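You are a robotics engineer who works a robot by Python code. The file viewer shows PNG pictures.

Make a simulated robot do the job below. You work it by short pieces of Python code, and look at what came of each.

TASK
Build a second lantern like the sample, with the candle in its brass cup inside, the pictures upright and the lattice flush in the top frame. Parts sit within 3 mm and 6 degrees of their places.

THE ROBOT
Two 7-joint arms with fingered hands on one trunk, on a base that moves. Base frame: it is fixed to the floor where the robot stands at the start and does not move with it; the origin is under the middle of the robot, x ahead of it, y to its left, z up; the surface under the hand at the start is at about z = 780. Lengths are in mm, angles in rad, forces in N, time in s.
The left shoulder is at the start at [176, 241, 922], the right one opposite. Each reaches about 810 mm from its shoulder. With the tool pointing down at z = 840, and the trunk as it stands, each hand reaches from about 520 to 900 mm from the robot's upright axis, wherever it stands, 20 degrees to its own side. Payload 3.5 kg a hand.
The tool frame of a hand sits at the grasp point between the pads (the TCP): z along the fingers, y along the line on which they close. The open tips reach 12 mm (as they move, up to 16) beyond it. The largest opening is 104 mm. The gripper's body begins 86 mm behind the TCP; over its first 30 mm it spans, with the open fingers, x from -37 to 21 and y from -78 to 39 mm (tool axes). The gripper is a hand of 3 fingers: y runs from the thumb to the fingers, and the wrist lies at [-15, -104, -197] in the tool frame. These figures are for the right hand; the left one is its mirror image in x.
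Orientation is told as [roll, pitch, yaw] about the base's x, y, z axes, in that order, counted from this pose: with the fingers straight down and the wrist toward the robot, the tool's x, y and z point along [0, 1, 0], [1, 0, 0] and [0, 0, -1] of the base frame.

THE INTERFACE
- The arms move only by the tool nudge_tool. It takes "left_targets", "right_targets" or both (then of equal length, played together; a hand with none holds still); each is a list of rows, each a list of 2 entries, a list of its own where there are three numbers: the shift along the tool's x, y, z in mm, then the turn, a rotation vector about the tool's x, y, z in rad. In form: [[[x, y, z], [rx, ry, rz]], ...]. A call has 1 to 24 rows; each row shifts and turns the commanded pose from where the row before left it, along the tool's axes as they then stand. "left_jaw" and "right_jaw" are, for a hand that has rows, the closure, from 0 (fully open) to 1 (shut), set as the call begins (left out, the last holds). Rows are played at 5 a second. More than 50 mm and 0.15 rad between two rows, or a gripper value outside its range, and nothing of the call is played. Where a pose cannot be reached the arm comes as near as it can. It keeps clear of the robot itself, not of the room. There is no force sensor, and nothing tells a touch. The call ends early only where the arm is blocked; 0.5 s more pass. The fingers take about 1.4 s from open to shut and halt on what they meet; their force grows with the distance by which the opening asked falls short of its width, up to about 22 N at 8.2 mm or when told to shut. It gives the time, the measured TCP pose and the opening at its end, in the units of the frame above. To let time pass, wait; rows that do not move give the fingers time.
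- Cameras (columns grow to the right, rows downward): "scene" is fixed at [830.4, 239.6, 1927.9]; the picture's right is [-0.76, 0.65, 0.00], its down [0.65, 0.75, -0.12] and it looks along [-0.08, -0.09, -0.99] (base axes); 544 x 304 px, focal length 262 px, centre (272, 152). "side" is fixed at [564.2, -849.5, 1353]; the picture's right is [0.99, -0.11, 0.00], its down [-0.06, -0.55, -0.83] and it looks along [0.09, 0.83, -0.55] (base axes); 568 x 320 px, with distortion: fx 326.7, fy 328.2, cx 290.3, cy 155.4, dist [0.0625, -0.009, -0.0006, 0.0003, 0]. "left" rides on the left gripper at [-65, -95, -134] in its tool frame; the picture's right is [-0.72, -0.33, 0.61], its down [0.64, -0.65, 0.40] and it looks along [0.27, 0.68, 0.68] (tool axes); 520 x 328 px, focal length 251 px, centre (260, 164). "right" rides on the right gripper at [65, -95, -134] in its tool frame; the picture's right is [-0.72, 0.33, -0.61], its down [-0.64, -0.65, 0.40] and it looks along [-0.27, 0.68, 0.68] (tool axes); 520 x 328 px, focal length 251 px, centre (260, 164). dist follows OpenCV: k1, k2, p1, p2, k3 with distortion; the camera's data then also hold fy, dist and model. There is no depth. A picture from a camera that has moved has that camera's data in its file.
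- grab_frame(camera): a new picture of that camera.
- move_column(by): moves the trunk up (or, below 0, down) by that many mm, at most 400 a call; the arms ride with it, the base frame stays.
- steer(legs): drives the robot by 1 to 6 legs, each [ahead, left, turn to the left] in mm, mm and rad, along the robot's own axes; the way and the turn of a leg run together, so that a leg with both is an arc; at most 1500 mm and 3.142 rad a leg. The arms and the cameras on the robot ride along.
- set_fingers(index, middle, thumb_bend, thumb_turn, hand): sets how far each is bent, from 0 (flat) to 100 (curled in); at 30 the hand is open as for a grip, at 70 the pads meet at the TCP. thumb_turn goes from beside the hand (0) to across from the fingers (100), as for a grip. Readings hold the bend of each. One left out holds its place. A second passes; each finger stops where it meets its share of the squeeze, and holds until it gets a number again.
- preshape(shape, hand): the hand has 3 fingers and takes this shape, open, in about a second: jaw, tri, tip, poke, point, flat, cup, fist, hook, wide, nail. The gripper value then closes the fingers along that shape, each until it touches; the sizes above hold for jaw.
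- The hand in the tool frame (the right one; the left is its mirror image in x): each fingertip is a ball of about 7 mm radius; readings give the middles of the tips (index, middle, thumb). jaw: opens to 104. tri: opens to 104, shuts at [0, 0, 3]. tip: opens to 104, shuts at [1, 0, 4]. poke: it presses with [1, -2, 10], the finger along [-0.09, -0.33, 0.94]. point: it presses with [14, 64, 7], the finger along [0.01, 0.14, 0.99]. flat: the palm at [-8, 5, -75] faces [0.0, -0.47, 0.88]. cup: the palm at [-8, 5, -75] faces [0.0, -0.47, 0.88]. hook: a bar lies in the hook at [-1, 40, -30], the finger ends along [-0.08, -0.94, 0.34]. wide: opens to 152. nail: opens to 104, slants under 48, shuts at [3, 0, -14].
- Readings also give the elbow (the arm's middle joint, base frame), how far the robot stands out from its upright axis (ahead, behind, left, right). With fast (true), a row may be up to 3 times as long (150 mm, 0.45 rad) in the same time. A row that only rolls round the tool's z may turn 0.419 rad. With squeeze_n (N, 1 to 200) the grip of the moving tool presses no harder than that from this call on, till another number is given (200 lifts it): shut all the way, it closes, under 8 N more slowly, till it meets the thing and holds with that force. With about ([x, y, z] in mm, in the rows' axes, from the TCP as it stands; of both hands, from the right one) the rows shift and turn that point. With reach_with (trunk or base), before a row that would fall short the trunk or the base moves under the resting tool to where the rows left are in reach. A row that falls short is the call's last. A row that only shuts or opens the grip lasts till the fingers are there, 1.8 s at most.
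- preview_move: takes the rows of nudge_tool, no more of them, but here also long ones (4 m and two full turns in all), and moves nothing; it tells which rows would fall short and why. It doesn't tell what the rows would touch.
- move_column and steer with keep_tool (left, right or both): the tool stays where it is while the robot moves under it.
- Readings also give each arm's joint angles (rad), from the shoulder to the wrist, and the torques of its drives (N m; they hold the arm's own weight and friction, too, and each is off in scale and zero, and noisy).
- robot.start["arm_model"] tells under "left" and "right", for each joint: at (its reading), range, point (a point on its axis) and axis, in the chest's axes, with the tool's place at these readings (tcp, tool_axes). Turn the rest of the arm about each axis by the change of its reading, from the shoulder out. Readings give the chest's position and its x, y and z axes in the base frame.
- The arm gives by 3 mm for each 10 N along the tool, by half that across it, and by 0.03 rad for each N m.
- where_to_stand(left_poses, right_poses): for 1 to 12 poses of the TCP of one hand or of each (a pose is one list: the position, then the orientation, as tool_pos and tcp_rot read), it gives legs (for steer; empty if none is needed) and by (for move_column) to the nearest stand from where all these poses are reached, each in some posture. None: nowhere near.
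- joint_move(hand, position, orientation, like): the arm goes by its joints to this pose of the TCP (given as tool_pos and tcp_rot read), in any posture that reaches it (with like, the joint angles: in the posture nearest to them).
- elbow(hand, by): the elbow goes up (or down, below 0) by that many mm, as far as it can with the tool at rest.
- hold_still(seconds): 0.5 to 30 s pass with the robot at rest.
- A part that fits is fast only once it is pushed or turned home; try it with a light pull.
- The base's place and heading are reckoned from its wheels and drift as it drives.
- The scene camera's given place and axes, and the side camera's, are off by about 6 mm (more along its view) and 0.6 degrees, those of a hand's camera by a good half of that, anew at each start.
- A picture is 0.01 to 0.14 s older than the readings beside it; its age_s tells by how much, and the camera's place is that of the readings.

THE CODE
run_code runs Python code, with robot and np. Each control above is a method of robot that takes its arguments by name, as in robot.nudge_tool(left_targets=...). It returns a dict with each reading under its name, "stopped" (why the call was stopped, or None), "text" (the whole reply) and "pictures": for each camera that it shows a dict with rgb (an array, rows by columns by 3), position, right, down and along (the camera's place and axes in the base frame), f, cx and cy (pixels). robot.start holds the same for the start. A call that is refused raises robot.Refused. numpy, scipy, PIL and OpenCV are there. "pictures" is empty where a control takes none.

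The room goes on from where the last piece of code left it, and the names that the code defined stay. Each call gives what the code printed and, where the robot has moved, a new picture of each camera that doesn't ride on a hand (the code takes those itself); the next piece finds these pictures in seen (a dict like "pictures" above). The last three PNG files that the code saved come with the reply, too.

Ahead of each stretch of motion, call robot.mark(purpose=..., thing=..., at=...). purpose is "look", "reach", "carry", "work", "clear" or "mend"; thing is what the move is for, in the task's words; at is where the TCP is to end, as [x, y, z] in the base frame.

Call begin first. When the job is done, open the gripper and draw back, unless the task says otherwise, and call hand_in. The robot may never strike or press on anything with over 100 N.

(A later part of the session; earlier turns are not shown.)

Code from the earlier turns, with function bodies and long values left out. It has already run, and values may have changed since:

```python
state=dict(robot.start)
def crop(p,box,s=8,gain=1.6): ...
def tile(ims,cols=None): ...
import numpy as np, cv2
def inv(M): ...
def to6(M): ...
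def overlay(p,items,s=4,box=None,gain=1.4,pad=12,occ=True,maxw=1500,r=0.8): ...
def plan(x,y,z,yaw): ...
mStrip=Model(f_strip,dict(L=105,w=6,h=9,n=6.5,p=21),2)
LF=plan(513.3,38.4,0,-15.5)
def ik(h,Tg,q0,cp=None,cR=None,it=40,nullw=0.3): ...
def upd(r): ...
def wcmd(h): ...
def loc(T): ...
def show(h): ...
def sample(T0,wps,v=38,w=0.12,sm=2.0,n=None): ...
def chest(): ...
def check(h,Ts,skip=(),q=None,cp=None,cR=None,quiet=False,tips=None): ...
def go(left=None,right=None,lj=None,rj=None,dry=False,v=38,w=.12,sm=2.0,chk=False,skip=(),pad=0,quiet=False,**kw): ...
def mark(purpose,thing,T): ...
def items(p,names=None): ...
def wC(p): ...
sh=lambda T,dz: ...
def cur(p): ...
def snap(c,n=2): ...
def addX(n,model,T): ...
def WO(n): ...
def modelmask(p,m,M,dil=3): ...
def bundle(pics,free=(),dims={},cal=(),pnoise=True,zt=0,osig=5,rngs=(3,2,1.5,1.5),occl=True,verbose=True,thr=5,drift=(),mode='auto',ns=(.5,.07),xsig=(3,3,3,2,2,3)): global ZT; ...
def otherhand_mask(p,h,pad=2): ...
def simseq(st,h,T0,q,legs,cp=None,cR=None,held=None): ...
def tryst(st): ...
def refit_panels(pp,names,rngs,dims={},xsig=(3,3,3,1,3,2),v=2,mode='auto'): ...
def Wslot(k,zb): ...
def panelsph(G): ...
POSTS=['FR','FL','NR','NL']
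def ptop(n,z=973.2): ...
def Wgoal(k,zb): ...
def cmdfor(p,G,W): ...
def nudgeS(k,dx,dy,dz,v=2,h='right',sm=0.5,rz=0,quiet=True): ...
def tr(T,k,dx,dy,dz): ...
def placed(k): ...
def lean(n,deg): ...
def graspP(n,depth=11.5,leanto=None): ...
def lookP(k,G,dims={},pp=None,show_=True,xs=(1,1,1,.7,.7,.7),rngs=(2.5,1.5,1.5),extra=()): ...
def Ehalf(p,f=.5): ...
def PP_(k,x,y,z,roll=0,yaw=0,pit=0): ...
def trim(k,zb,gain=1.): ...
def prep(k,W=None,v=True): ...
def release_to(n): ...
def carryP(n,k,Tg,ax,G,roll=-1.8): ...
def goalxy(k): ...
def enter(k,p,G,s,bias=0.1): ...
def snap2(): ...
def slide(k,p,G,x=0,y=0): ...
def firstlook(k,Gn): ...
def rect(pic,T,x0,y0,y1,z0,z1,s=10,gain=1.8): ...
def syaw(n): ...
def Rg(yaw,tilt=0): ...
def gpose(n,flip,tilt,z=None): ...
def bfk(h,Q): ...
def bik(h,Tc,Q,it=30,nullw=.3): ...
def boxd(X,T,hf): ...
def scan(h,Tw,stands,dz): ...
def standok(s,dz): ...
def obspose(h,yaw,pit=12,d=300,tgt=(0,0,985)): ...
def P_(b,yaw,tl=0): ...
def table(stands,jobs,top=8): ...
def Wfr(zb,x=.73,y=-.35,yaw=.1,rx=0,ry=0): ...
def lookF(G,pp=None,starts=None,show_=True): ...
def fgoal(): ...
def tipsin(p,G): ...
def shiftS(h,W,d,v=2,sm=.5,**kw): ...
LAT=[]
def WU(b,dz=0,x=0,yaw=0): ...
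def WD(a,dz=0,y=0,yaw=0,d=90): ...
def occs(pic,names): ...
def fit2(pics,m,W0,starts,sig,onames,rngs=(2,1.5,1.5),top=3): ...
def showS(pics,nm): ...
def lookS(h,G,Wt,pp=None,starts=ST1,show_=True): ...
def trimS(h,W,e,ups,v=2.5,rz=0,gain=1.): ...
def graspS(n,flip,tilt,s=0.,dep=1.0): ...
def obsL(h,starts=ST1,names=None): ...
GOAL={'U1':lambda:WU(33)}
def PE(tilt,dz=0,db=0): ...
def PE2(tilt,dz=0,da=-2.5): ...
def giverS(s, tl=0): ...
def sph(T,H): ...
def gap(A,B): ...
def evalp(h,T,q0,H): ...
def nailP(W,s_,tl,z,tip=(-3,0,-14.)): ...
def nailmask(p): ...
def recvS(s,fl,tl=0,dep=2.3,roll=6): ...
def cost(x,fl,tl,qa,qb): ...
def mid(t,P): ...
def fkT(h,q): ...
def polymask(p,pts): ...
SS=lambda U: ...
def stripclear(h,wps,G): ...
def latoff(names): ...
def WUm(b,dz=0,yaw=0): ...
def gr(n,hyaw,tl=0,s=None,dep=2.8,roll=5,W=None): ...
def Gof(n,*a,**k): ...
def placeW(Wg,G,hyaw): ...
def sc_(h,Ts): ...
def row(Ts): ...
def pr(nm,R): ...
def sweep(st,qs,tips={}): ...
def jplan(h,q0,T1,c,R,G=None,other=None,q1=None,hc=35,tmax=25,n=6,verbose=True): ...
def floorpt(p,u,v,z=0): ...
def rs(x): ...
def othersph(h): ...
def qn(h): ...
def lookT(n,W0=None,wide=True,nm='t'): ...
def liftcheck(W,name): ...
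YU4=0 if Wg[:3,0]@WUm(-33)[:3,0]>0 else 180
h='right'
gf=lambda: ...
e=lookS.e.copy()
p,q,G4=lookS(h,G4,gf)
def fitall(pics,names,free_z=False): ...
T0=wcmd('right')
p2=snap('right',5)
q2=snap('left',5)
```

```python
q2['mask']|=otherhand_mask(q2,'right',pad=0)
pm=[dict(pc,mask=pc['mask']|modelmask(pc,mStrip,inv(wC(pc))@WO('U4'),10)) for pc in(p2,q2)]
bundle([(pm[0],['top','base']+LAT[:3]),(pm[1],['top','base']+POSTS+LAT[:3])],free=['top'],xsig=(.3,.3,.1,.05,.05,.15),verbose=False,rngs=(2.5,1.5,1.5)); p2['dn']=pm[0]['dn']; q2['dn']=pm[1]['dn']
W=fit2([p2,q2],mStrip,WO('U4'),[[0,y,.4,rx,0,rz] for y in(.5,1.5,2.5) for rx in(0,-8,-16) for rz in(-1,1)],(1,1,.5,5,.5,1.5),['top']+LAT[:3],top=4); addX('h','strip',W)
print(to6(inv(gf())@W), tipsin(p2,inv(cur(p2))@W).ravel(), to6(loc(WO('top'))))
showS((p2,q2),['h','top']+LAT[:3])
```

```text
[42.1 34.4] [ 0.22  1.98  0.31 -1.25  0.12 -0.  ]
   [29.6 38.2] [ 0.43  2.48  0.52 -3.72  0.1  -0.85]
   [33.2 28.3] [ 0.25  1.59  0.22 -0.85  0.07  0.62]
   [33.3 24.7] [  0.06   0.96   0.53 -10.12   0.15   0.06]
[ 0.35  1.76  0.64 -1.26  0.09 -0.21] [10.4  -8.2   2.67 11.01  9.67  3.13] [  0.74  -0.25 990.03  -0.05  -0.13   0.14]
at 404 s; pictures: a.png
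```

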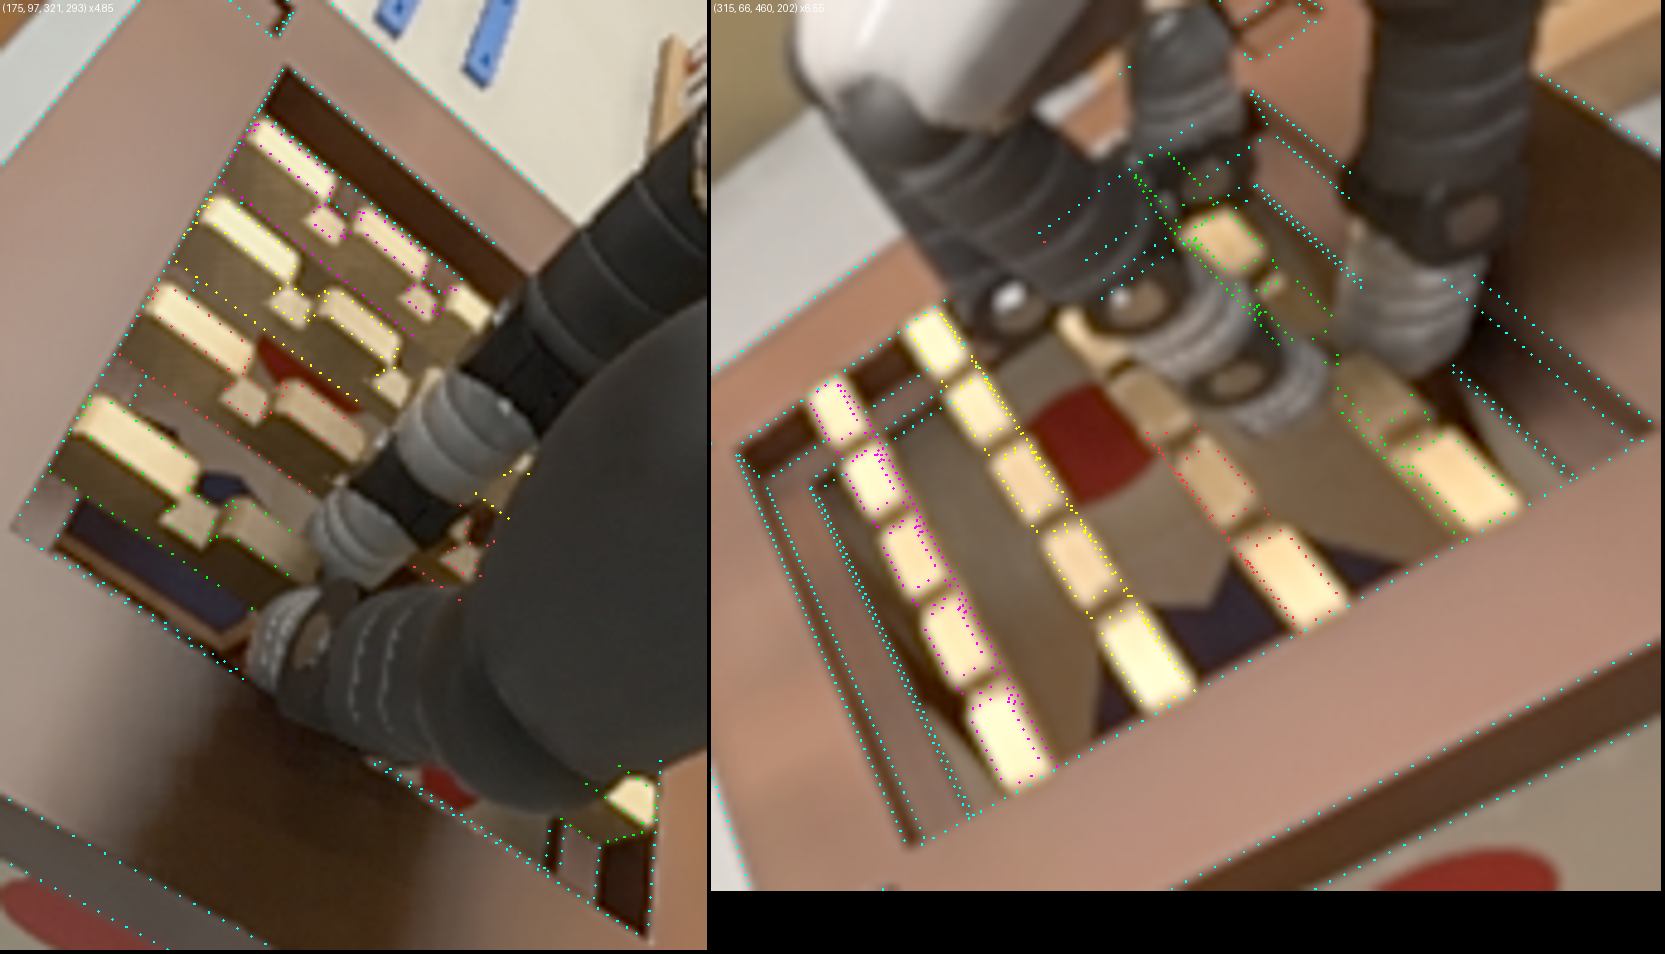

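```python
mark('mend','fourth notch-up lattice strip',wcmd('right'))
r=upd(robot.set_fingers(thumb_bend=67.5,hand='right')); print(np.array(state['right_fingertips']).ravel(),state['right_bend'])
r=upd(robot.hold_still(seconds=1)); print(np.array(state['right_fingertips']).ravel(),state['right_bend']); show('right')
LAT.remove('U4')
G4=inv(cur(p2))@WO('h')
p,q,G4=lookS(h,G4,gf,starts=[[0,y,0,0,0,rz] for y in(0,-1,-2) for rz in(-1,0,1)])
```

```text
[  1.8   2.7   4.5  -7.5  -3.5 -53.    0.5 -13.6   4. ] [70.0, 97.0, 68.0, 100.0]
[  1.8   2.7   4.5  -7.5  -3.5 -53.    0.5 -13.6   4. ] [70.0, 97.0, 68.0, 100.0]
right at [ -9.04 -29.3  990.5 ] rpy [ 0.29 -5.27 86.08] err(tool) [ 1.32  0.29  0.12 -0.01  0.22  0.2 ] open 1.5 q [ 1.77  1.14 -1.48  2.26  1.03 -1.25  1.06] elb [ 200. -346. 1153.]
   [51.1 28.9] [ 0.04 -0.56  0.18  1.5  -0.17  0.23]
   [29.1 20.5] [ 0.23 -1.22  0.43  1.61 -0.21 -0.79]
track [ 0.55 -0.46 -1.38 -0.04  0.13  0.2 ] top [  0.75  -0.16 990.04  -0.02  -0.1    0.12]
strip vs goal (along, across, up, roll, pitch, yaw) [ 0.54  1.81  0.94  0.14 -0.03 -0.07] sd [0.13 0.09 0.14 0.8  0.19 0.12] | tips [10.33 -7.62  2.65 10.12  8.71  1.59]
at 406 s; pictures: scene, side, a.png
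```

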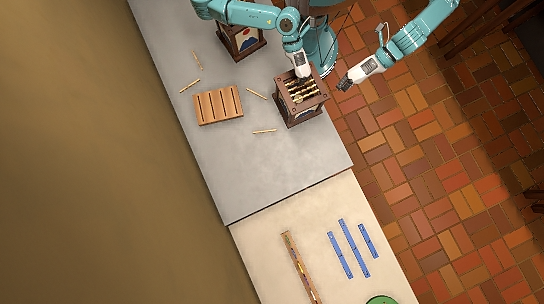

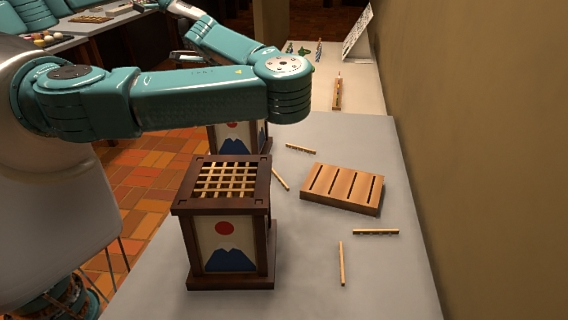

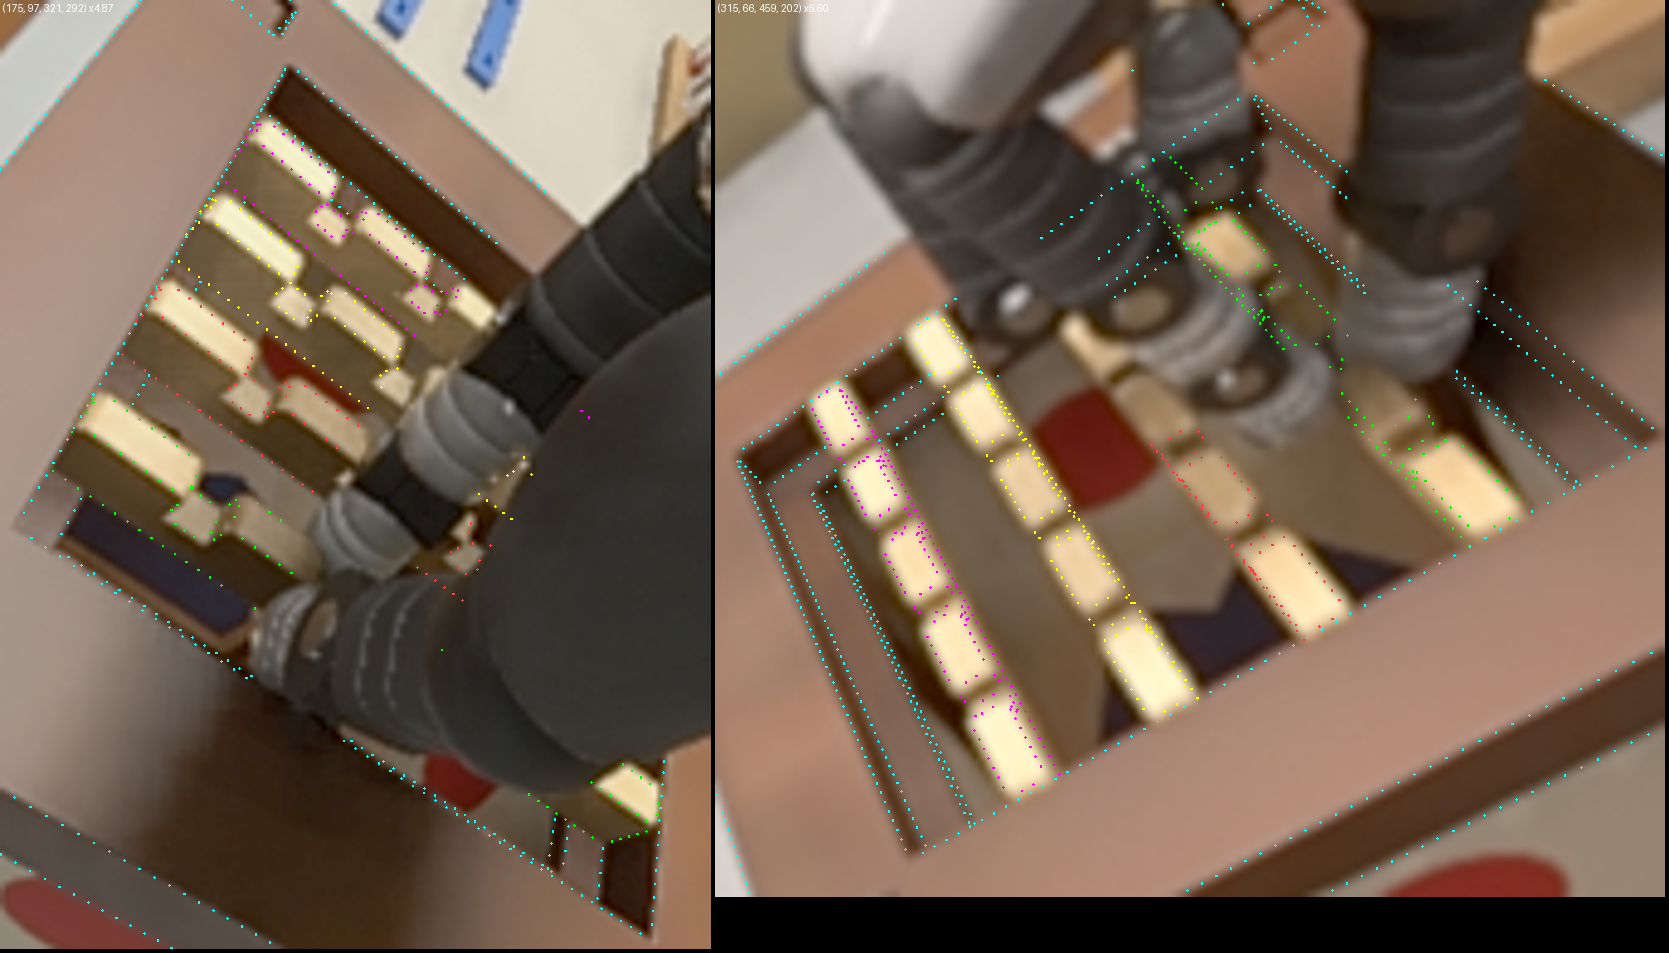

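```python
shiftS(h,gf(),[-.35,-1.7,.7],v=.8)
p,q,G4=lookS(h,G4,gf,starts=[[0,y,z,rx,0,0] for y in(0,.8) for z in(0,-.6) for rx in(-6,0,6)])
```

```text
[51.4 26.2] [ 0.16  0.26  0.18 -0.78 -0.07 -0.36]
track [ 0.17 -0.76 -0.58 -0.1   0.11  0.21] top [  0.9   -0.05 990.09  -0.03  -0.12   0.15]
strip vs goal (along, across, up, roll, pitch, yaw) [ 0.02  0.61  0.94 -0.7  -0.09 -0.45] sd [0.13 0.1  0.15 0.8  0.21 0.13] | tips [10.23 -7.85  2.35  9.91  8.49  1.52]
at 406 s; pictures: scene, side, a.png
```

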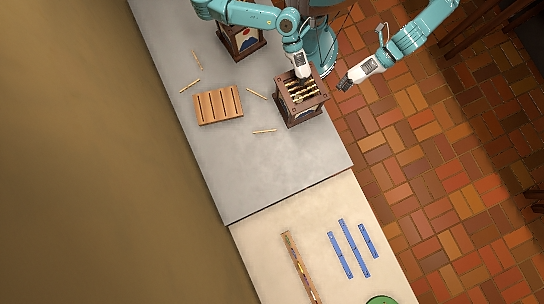

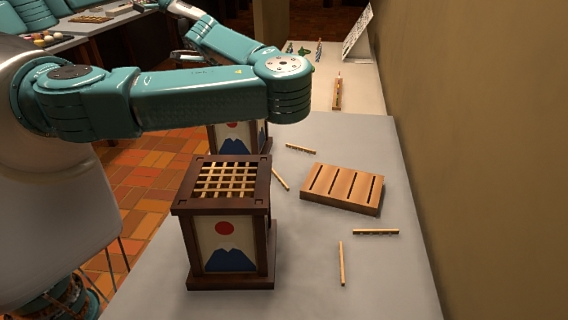

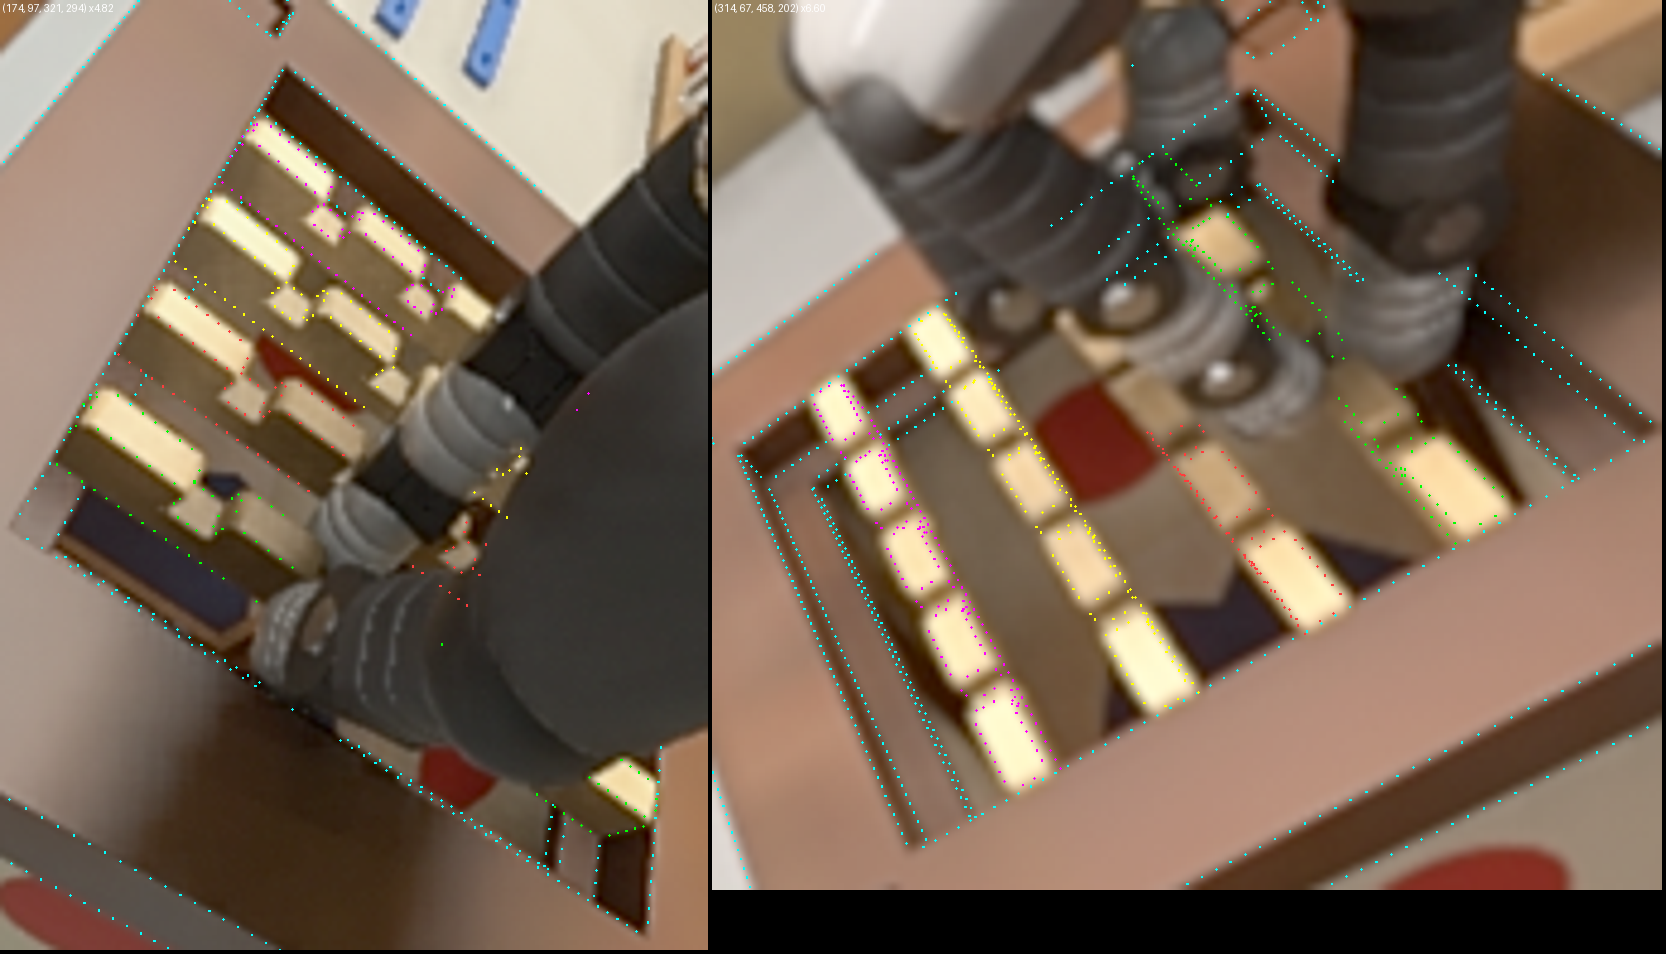

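```python
e=lookS.e.copy(); e[0]=0; e[1]=.5
trimS(h,gf(),e,[e[2]],v=.8,rz=.3)
p,q,G4=lookS(h,G4,gf,starts=[[0,y,0,0,0,rz] for y in(0,.6) for rz in(-.5,0,.5)])
addX('U4','strip',WO('h')); fitall([p,q],LAT+['U4'])
```

```text
[52.8 31.3] [ 0.02 -0.05 -0.22 -2.37  0.22 -1.29]
track [ 0.12 -0.06 -0.81 -0.01  0.12  0.02] top [  0.97  -0.17 990.07  -0.05  -0.12   0.16]
strip vs goal (along, across, up, roll, pitch, yaw) [-0.06 -0.64  1.03 -3.02  0.11 -1.24] sd [0.13 0.1  0.15 0.76 0.22 0.14] | tips [10.37 -7.67  2.29  9.69  8.68  2.13]
   [43.3 40.9] [ 0.17 -0.07 -0.03  0.   -0.01  0.11]
U1 a,b,z [0.31 0.41 0.3 ] yaw -0.21
   [37.8 47.8] [-0.36  0.01 -0.01  0.01  0.01  0.14]
U2 a,b,z [0.32 0.16 0.32] yaw -0.23
   [46.  22.5] [ 0.36 -0.03  0.01 -0.    0.    0.16]
U3 a,b,z [-0.02  0.3   0.34] yaw 0.28
   [42.3 14.8] [-0.22 -0.12  0.02 -0.02 -0.   -0.02]
U4 a,b,z [0.2  1.08 0.35] yaw -1.45
at 407 s; pictures: scene, side, a.png
```

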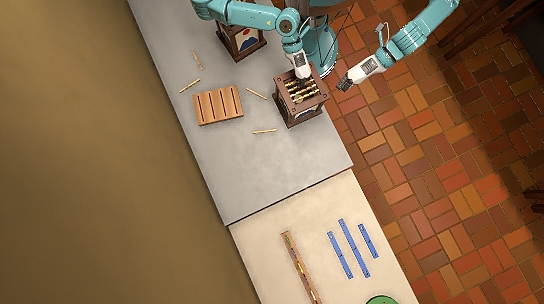

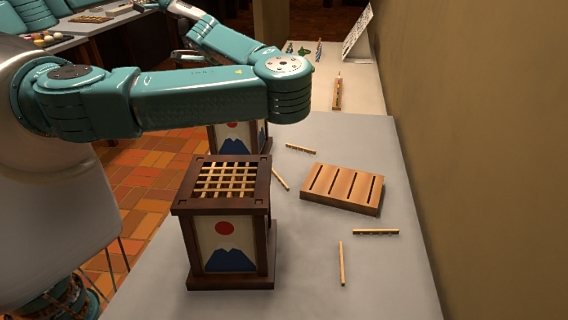

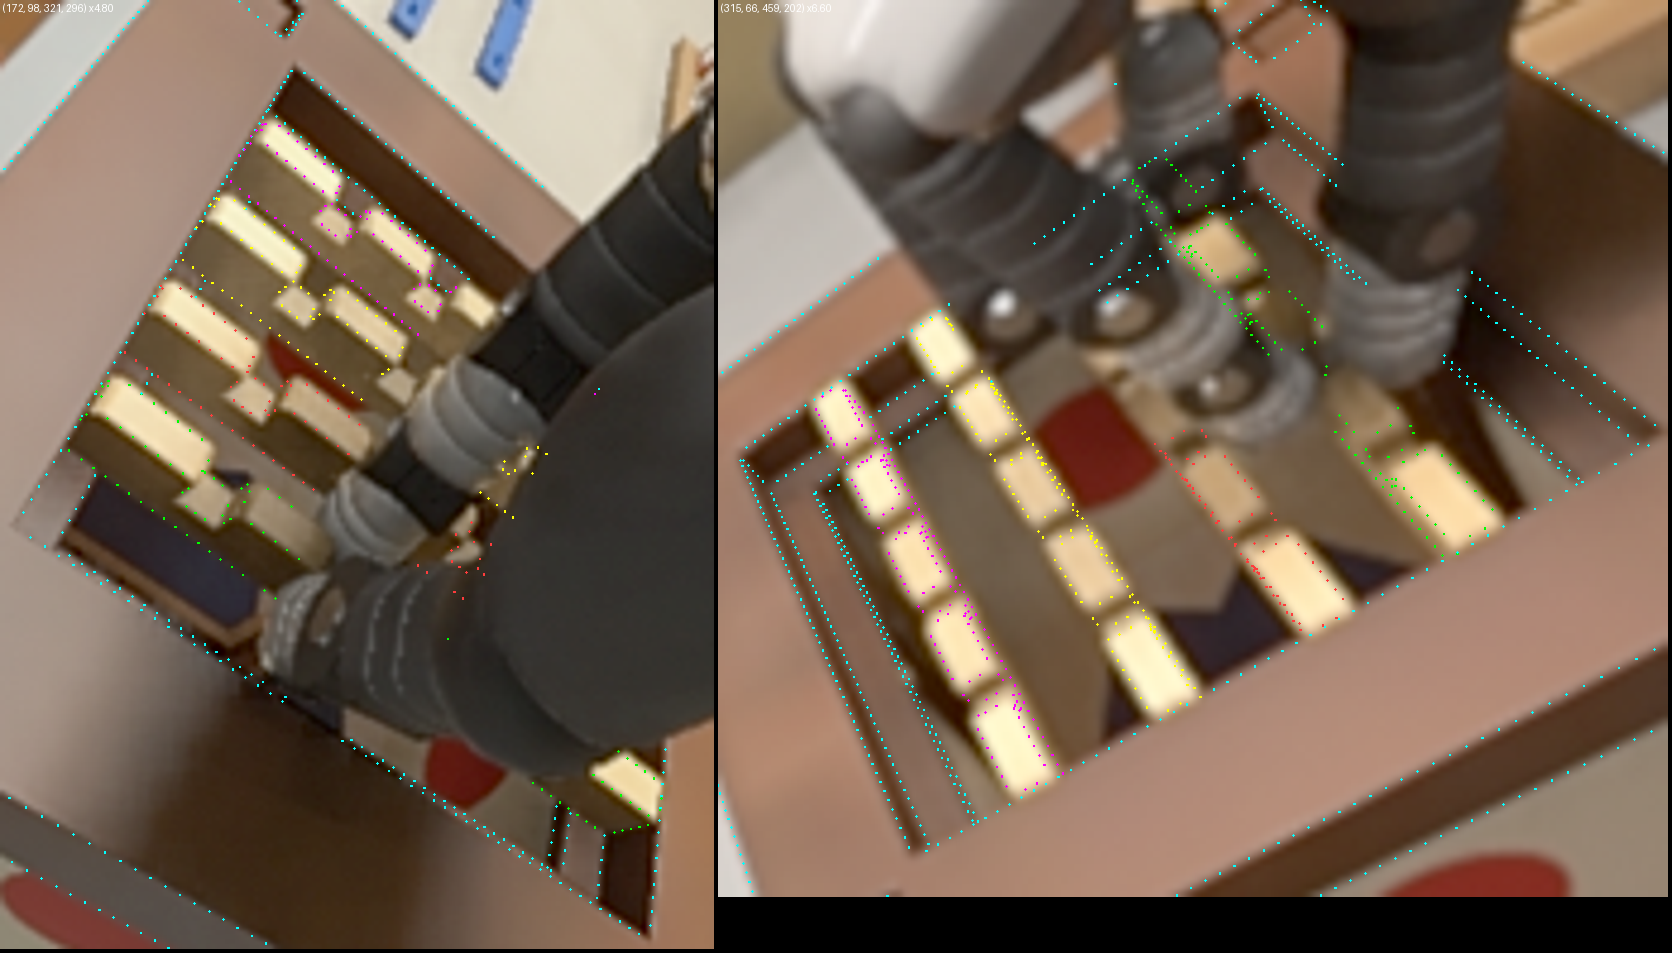

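```python
shiftS(h,gf(),[0,1.0,0],v=.8)
p,q,G4=lookS(h,G4,gf,starts=[[0,y,0,0,0,rz] for y in(0,-.6) for rz in(0,.6,1.2)])
addX('U4','strip',WO('h')); fitall([p,q],LAT+['U4'])
```

```text
[51.9 30.8] [-0.12 -0.38 -0.29 -0.95  0.27  0.8 ]
track [-0.06 -0.25 -0.95 -0.06  0.15 -0.02] top [  1.08  -0.21 990.08  -0.04  -0.12   0.16]
strip vs goal (along, across, up, roll, pitch, yaw) [-0.07  0.14  0.88 -4.    0.4  -0.54] sd [0.12 0.09 0.15 0.72 0.22 0.13] | tips [10.37 -7.48  2.5   9.92  8.88  2.61]
   [45.2 40.2] [-0.01  0.   -0.03  0.   -0.01 -0.02]
U1 a,b,z [0.18 0.45 0.3 ] yaw -0.23
   [38.9 51.8] [-0.15  0.07 -0.02  0.01  0.01  0.  ]
U2 a,b,z [0.35 0.13 0.31] yaw -0.22
   [48.8 23. ] [ 0.13 -0.    0.   -0.01  0.    0.07]
U3 a,b,z [0.   0.33 0.33] yaw 0.35
   [38.1 15.6] [ 0.09  0.14  0.02 -0.01  0.    0.12]
U4 a,b,z [0.06 0.05 0.35] yaw -0.48
at 408 s; pictures: scene, side, a.png
```

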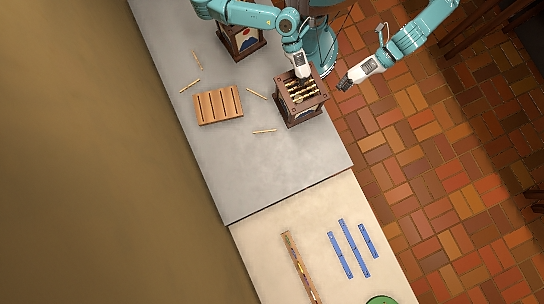

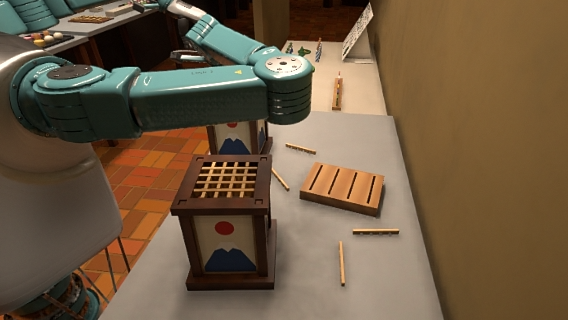

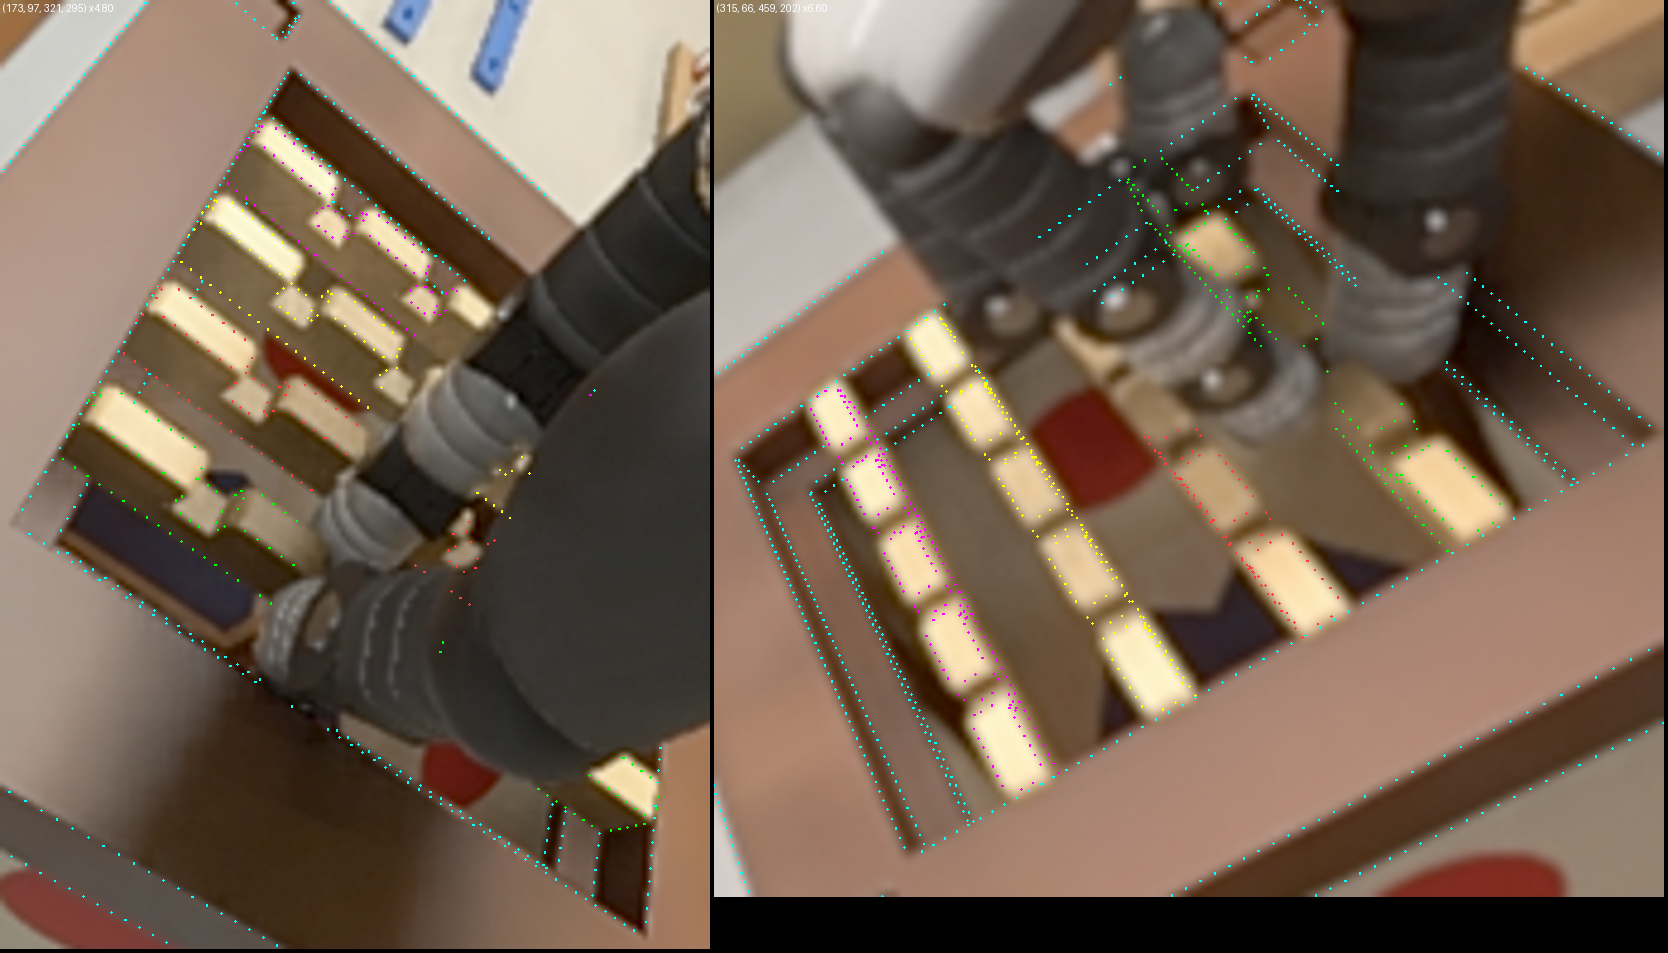

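```python
T0=wcmd('right'); mark('clear','fourth notch-up lattice strip',sh(T0,30))
r=upd(robot.set_fingers(thumb_bend=64.8,hand='right')); print(np.array(state['right_fingertips']).ravel(),state['right_bend'])
T1=T0.copy(); T1[:3,3]+=LF[:3,:3]@[0,.6,0]
go(right=[(sh(T1,.6),.8),(sh(T1,6),2),(sh(T1,32),10)],sm=.6)
LAT.append('U4')
p=snap('right',6); q=snap('left',6); q['mask']|=otherhand_mask(q,'right',pad=0)
bundle([(p,['top','base']),(q,['top','base']+POSTS)],free=['top'],xsig=(.3,.3,.1,.05,.05,.15),verbose=False,rngs=(2.5,1.5,1.5))
fitall([p,q],LAT); print('observer only'); fitall([q],LAT); print(latoff(LAT))
showS((p,q),['top']+LAT)
```

```text
[  1.7   3.9   3.6  -7.5  -3.5 -53.    1.  -15.9   4.3] [69.0, 97.0, 67.0, 100.0]
right at [  -8.91  -28.23 1023.7 ] rpy [ 0.17 -5.39 86.66] err(tool) [ 1.47 -0.36 -0.44 -0.13  0.13 -0.07] open 5.0 q [ 1.83  1.13 -1.42  2.23  1.13 -1.3   1.  ] elb [ 197. -344. 1165.]
   [55.  39.7] [-0.21 -0.09 -0.03  0.   -0.01 -0.2 ]
U1 a,b,z [0.31 0.35 0.3 ] yaw -0.38
   [59.5 55.2] [ 0.34 -0.09 -0.01  0.01  0.01 -0.  ]
U2 a,b,z [0.38 0.22 0.32] yaw -0.18
   [59.3 43. ] [-0.57 -0.07  0.   -0.01  0.   -0.06]
U3 a,b,z [-0.2   0.26  0.33] yaw 0.33
   [88.9 26.8] [ 0.34 -0.87  0.02  0.   -0.   -0.03]
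U4 a,b,z [0.13 0.92 0.35] yaw -0.47
observer only
   [47.5] [-0.98  0.19 -0.    0.01  0.   -0.02]
U1 a,b,z [-0.67  0.55  0.33] yaw -0.4
   [61.7] [ 0.92 -0.01 -0.    0.   -0.   -0.2 ]
U2 a,b,z [-0.54  0.23  0.33] yaw -0.38
   [48.4] [-0.91 -0.   -0.    0.01  0.    0.16]
U3 a,b,z [-1.11  0.25  0.33] yaw 0.5
   [34.1] [ 0.37 -0.2   0.   -0.    0.    0.9 ]
U4 a,b,z [-0.24  1.12  0.33] yaw 0.43
[[-0.67  0.55 -0.4 ]
 [-0.54  0.23 -0.38]
 [-1.11  0.25  0.5 ]
 [-0.24  1.12  0.43]]
at 411 s; pictures: scene, side, a.png
```

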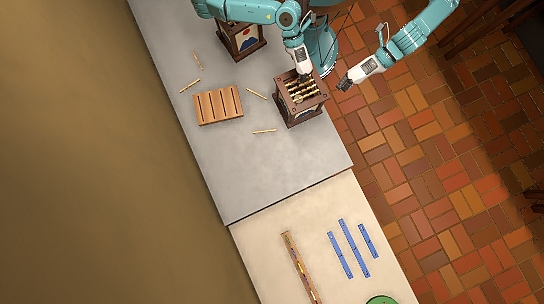

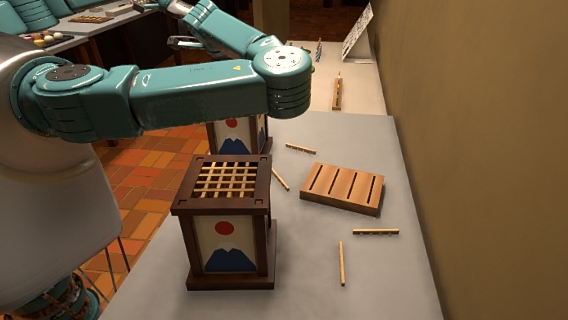

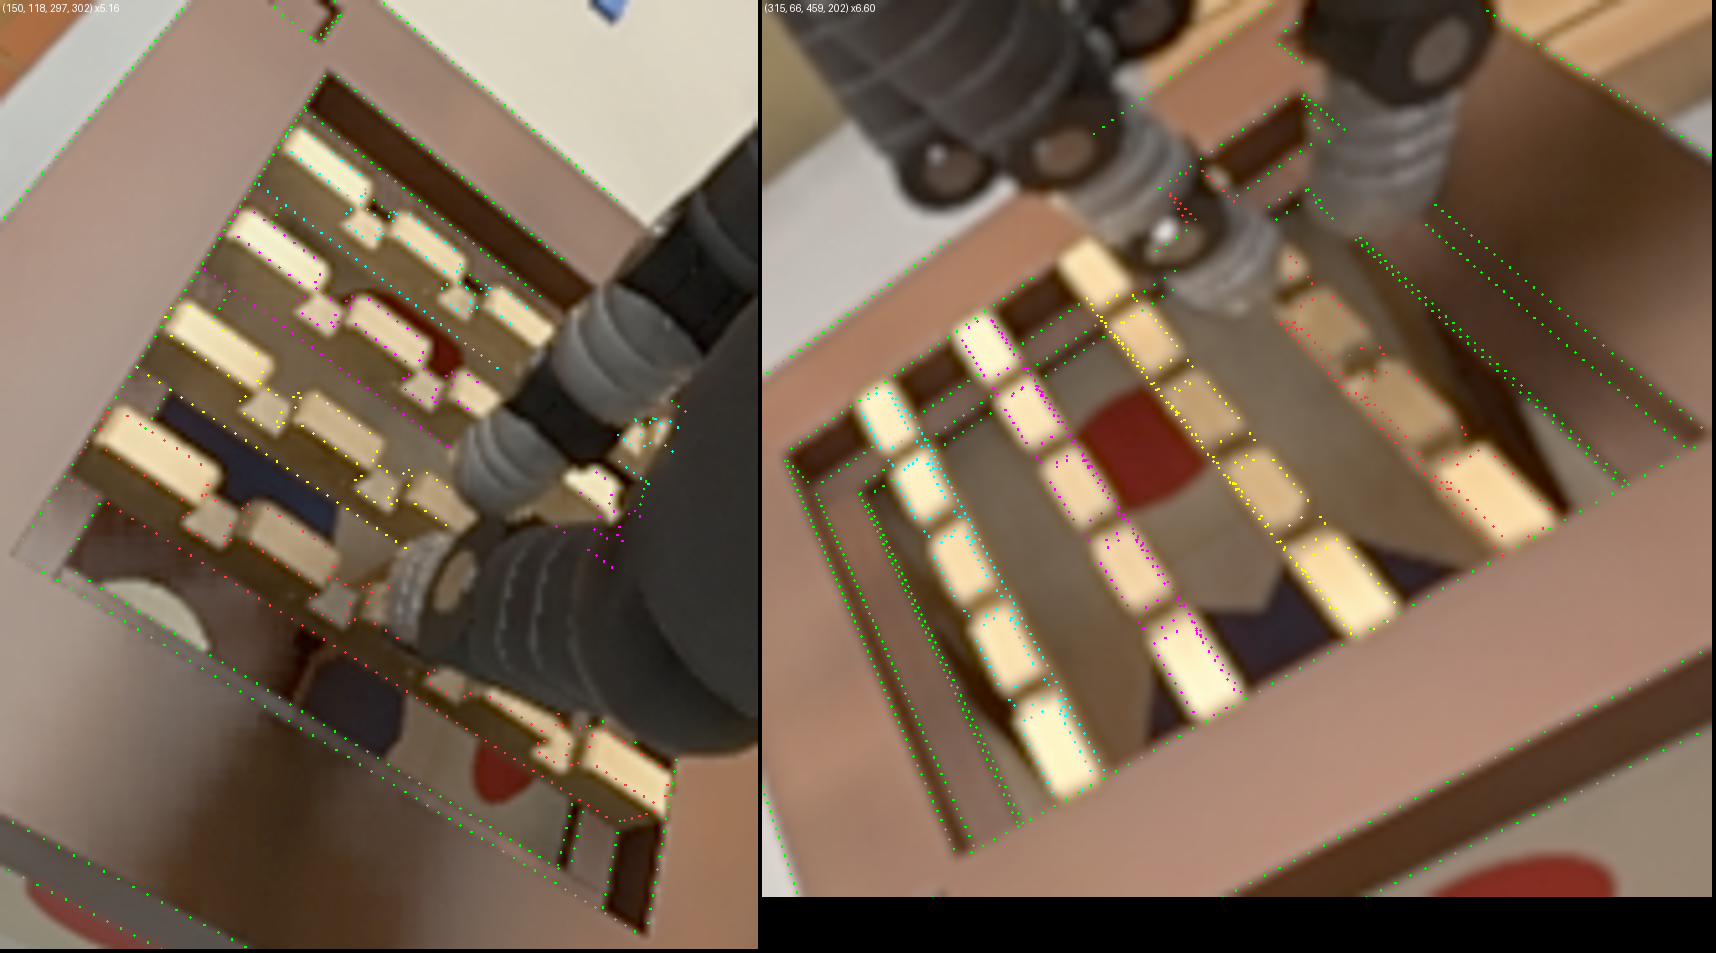

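```python
fitall([p,q],LAT); PU=(p,q)
cp,cR=chest()
Tg4=gr('s4',217,0,roll=2,dep=1.8)
T1=sh(wcmd('right'),10); q0=ik('right',T1,qn('right'),cp,cR,it=10,nullw=.05)[0]
w1,q1=jplan('right',q0,sh(Tg4,32),cp,cR,other=othersph('left'),hc=38); w1=[T1]+w1
go(right=w1,dry=True)
q_,_=check('right',sample(sh(Tg4,32),[Tg4]),q=q1)
```

```text
[54.6 40.3] [ 0.91 -0.18 -0.03  0.   -0.01  0.01]
U1 a,b,z [0.24 0.36 0.3 ] yaw -0.39
   [57.9 55.2] [-0.85  0.03 -0.01  0.01  0.01  0.19]
U2 a,b,z [0.3  0.2  0.32] yaw -0.2
   [57.8 43.9] [ 0.79  0.    0.   -0.01  0.   -0.16]
U3 a,b,z [-0.32  0.26  0.33] yaw 0.34
   [89.6 25.8] [-0.4   0.18  0.02  0.   -0.01 -0.87]
U4 a,b,z [0.16 0.94 0.35] yaw -0.44
q1 [ 1.58  0.96 -1.75  1.11  2.13 -1.71 -2.33] min hand/arm/body/other/margin [ 37.  74. 121. 105.  33.] [(32, -56, 1047), (71, -85, 1053), (106, -109, 1038), (135, -119, 999), (152, -114, 927)]
right 23 rows ikerr 0 margin (np.float64(0.28), 6, 21) q [ 1.55  0.97 -1.69  1.11  2.1  -1.72 -2.32] elb [ 179. -302. 1104.] {('lantern', 'hand'): (26, 0, 20), ('sample', 'arm'): (46, 22, 0)}
arm-arm 95.0
every row is in reach
right 3 rows ikerr 0 margin (np.float64(0.32), 6, 0) q [ 1.52  0.92 -1.78  1.04  2.14 -1.65 -2.39] elb [ 172. -292. 1095.] {('table', 'hand'): (2, 2, 20), ('sample', 'arm'): (37, 2, 0)}
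at 411 s; pictures: scene, side
```

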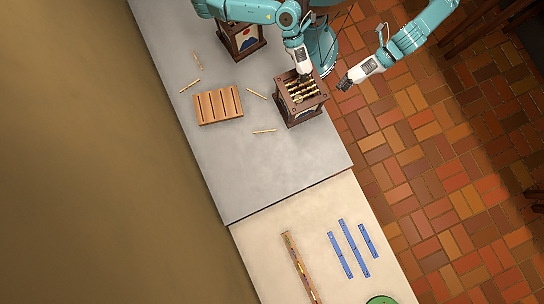

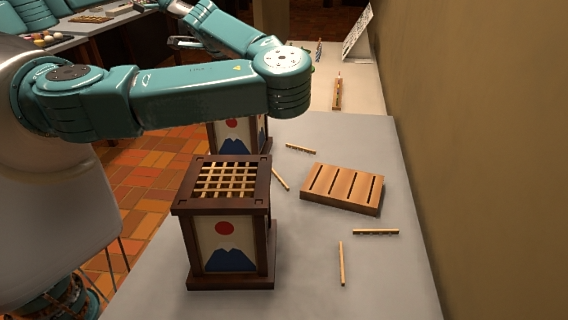

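```python
mark('reach','first notch-down lattice strip',Tg4)
go(right=w1,rj=0.82,w=.11)
print(state['right_shape'],np.array(state['right_fingertips']).ravel(),state['right_bend'])
D1,W4=lookT('s4')
_=check('right',[wcmd('right')])
q=snap('left',6); QU=q; overlay(q,items(q,['top']+LAT),7,gain=1.3).save('b.png')
```

```text
right at [ 144.29 -116.87  825.9 ] rpy [  -0.17   -2.06 -142.87] err(tool) [-0.84 -0.36  0.12 -0.06 -0.17 -0.1 ] open 17.0 q [ 1.48  0.97 -1.57  1.11  2.04 -1.76 -2.3 ] elb [ 180. -306. 1093.]
tip [ -0.1  16.1   4.1  -7.2  -3.5 -48.2   0.1 -17.3   3.3] [63.0, 93.0, 64.0, 100.0]
   [100.1] [ 0.57 -0.28 -0.    0.   -0.    0.04]
   [81.2] [ 1.52 -0.27 -0.    0.   -0.    0.02]
   [74.3] [-4.12 -0.23  0.    0.    0.   -0.04]
open [ -1.34 -16.67  36.46  -1.21  16.74  36.07] closed [-0.76 -8.59 35.77 -1.29  7.44 36.3 ]
right 1 rows ikerr 0 margin (np.float64(0.25), 6, 0) q [ 1.49  0.97 -1.59  1.11  2.05 -1.75 -2.3 ] elb [ 179. -304. 1096.] {('sample', 'arm'): (39, 0, 0)}
at 416 s; pictures: scene, side, a.png, b.png
```

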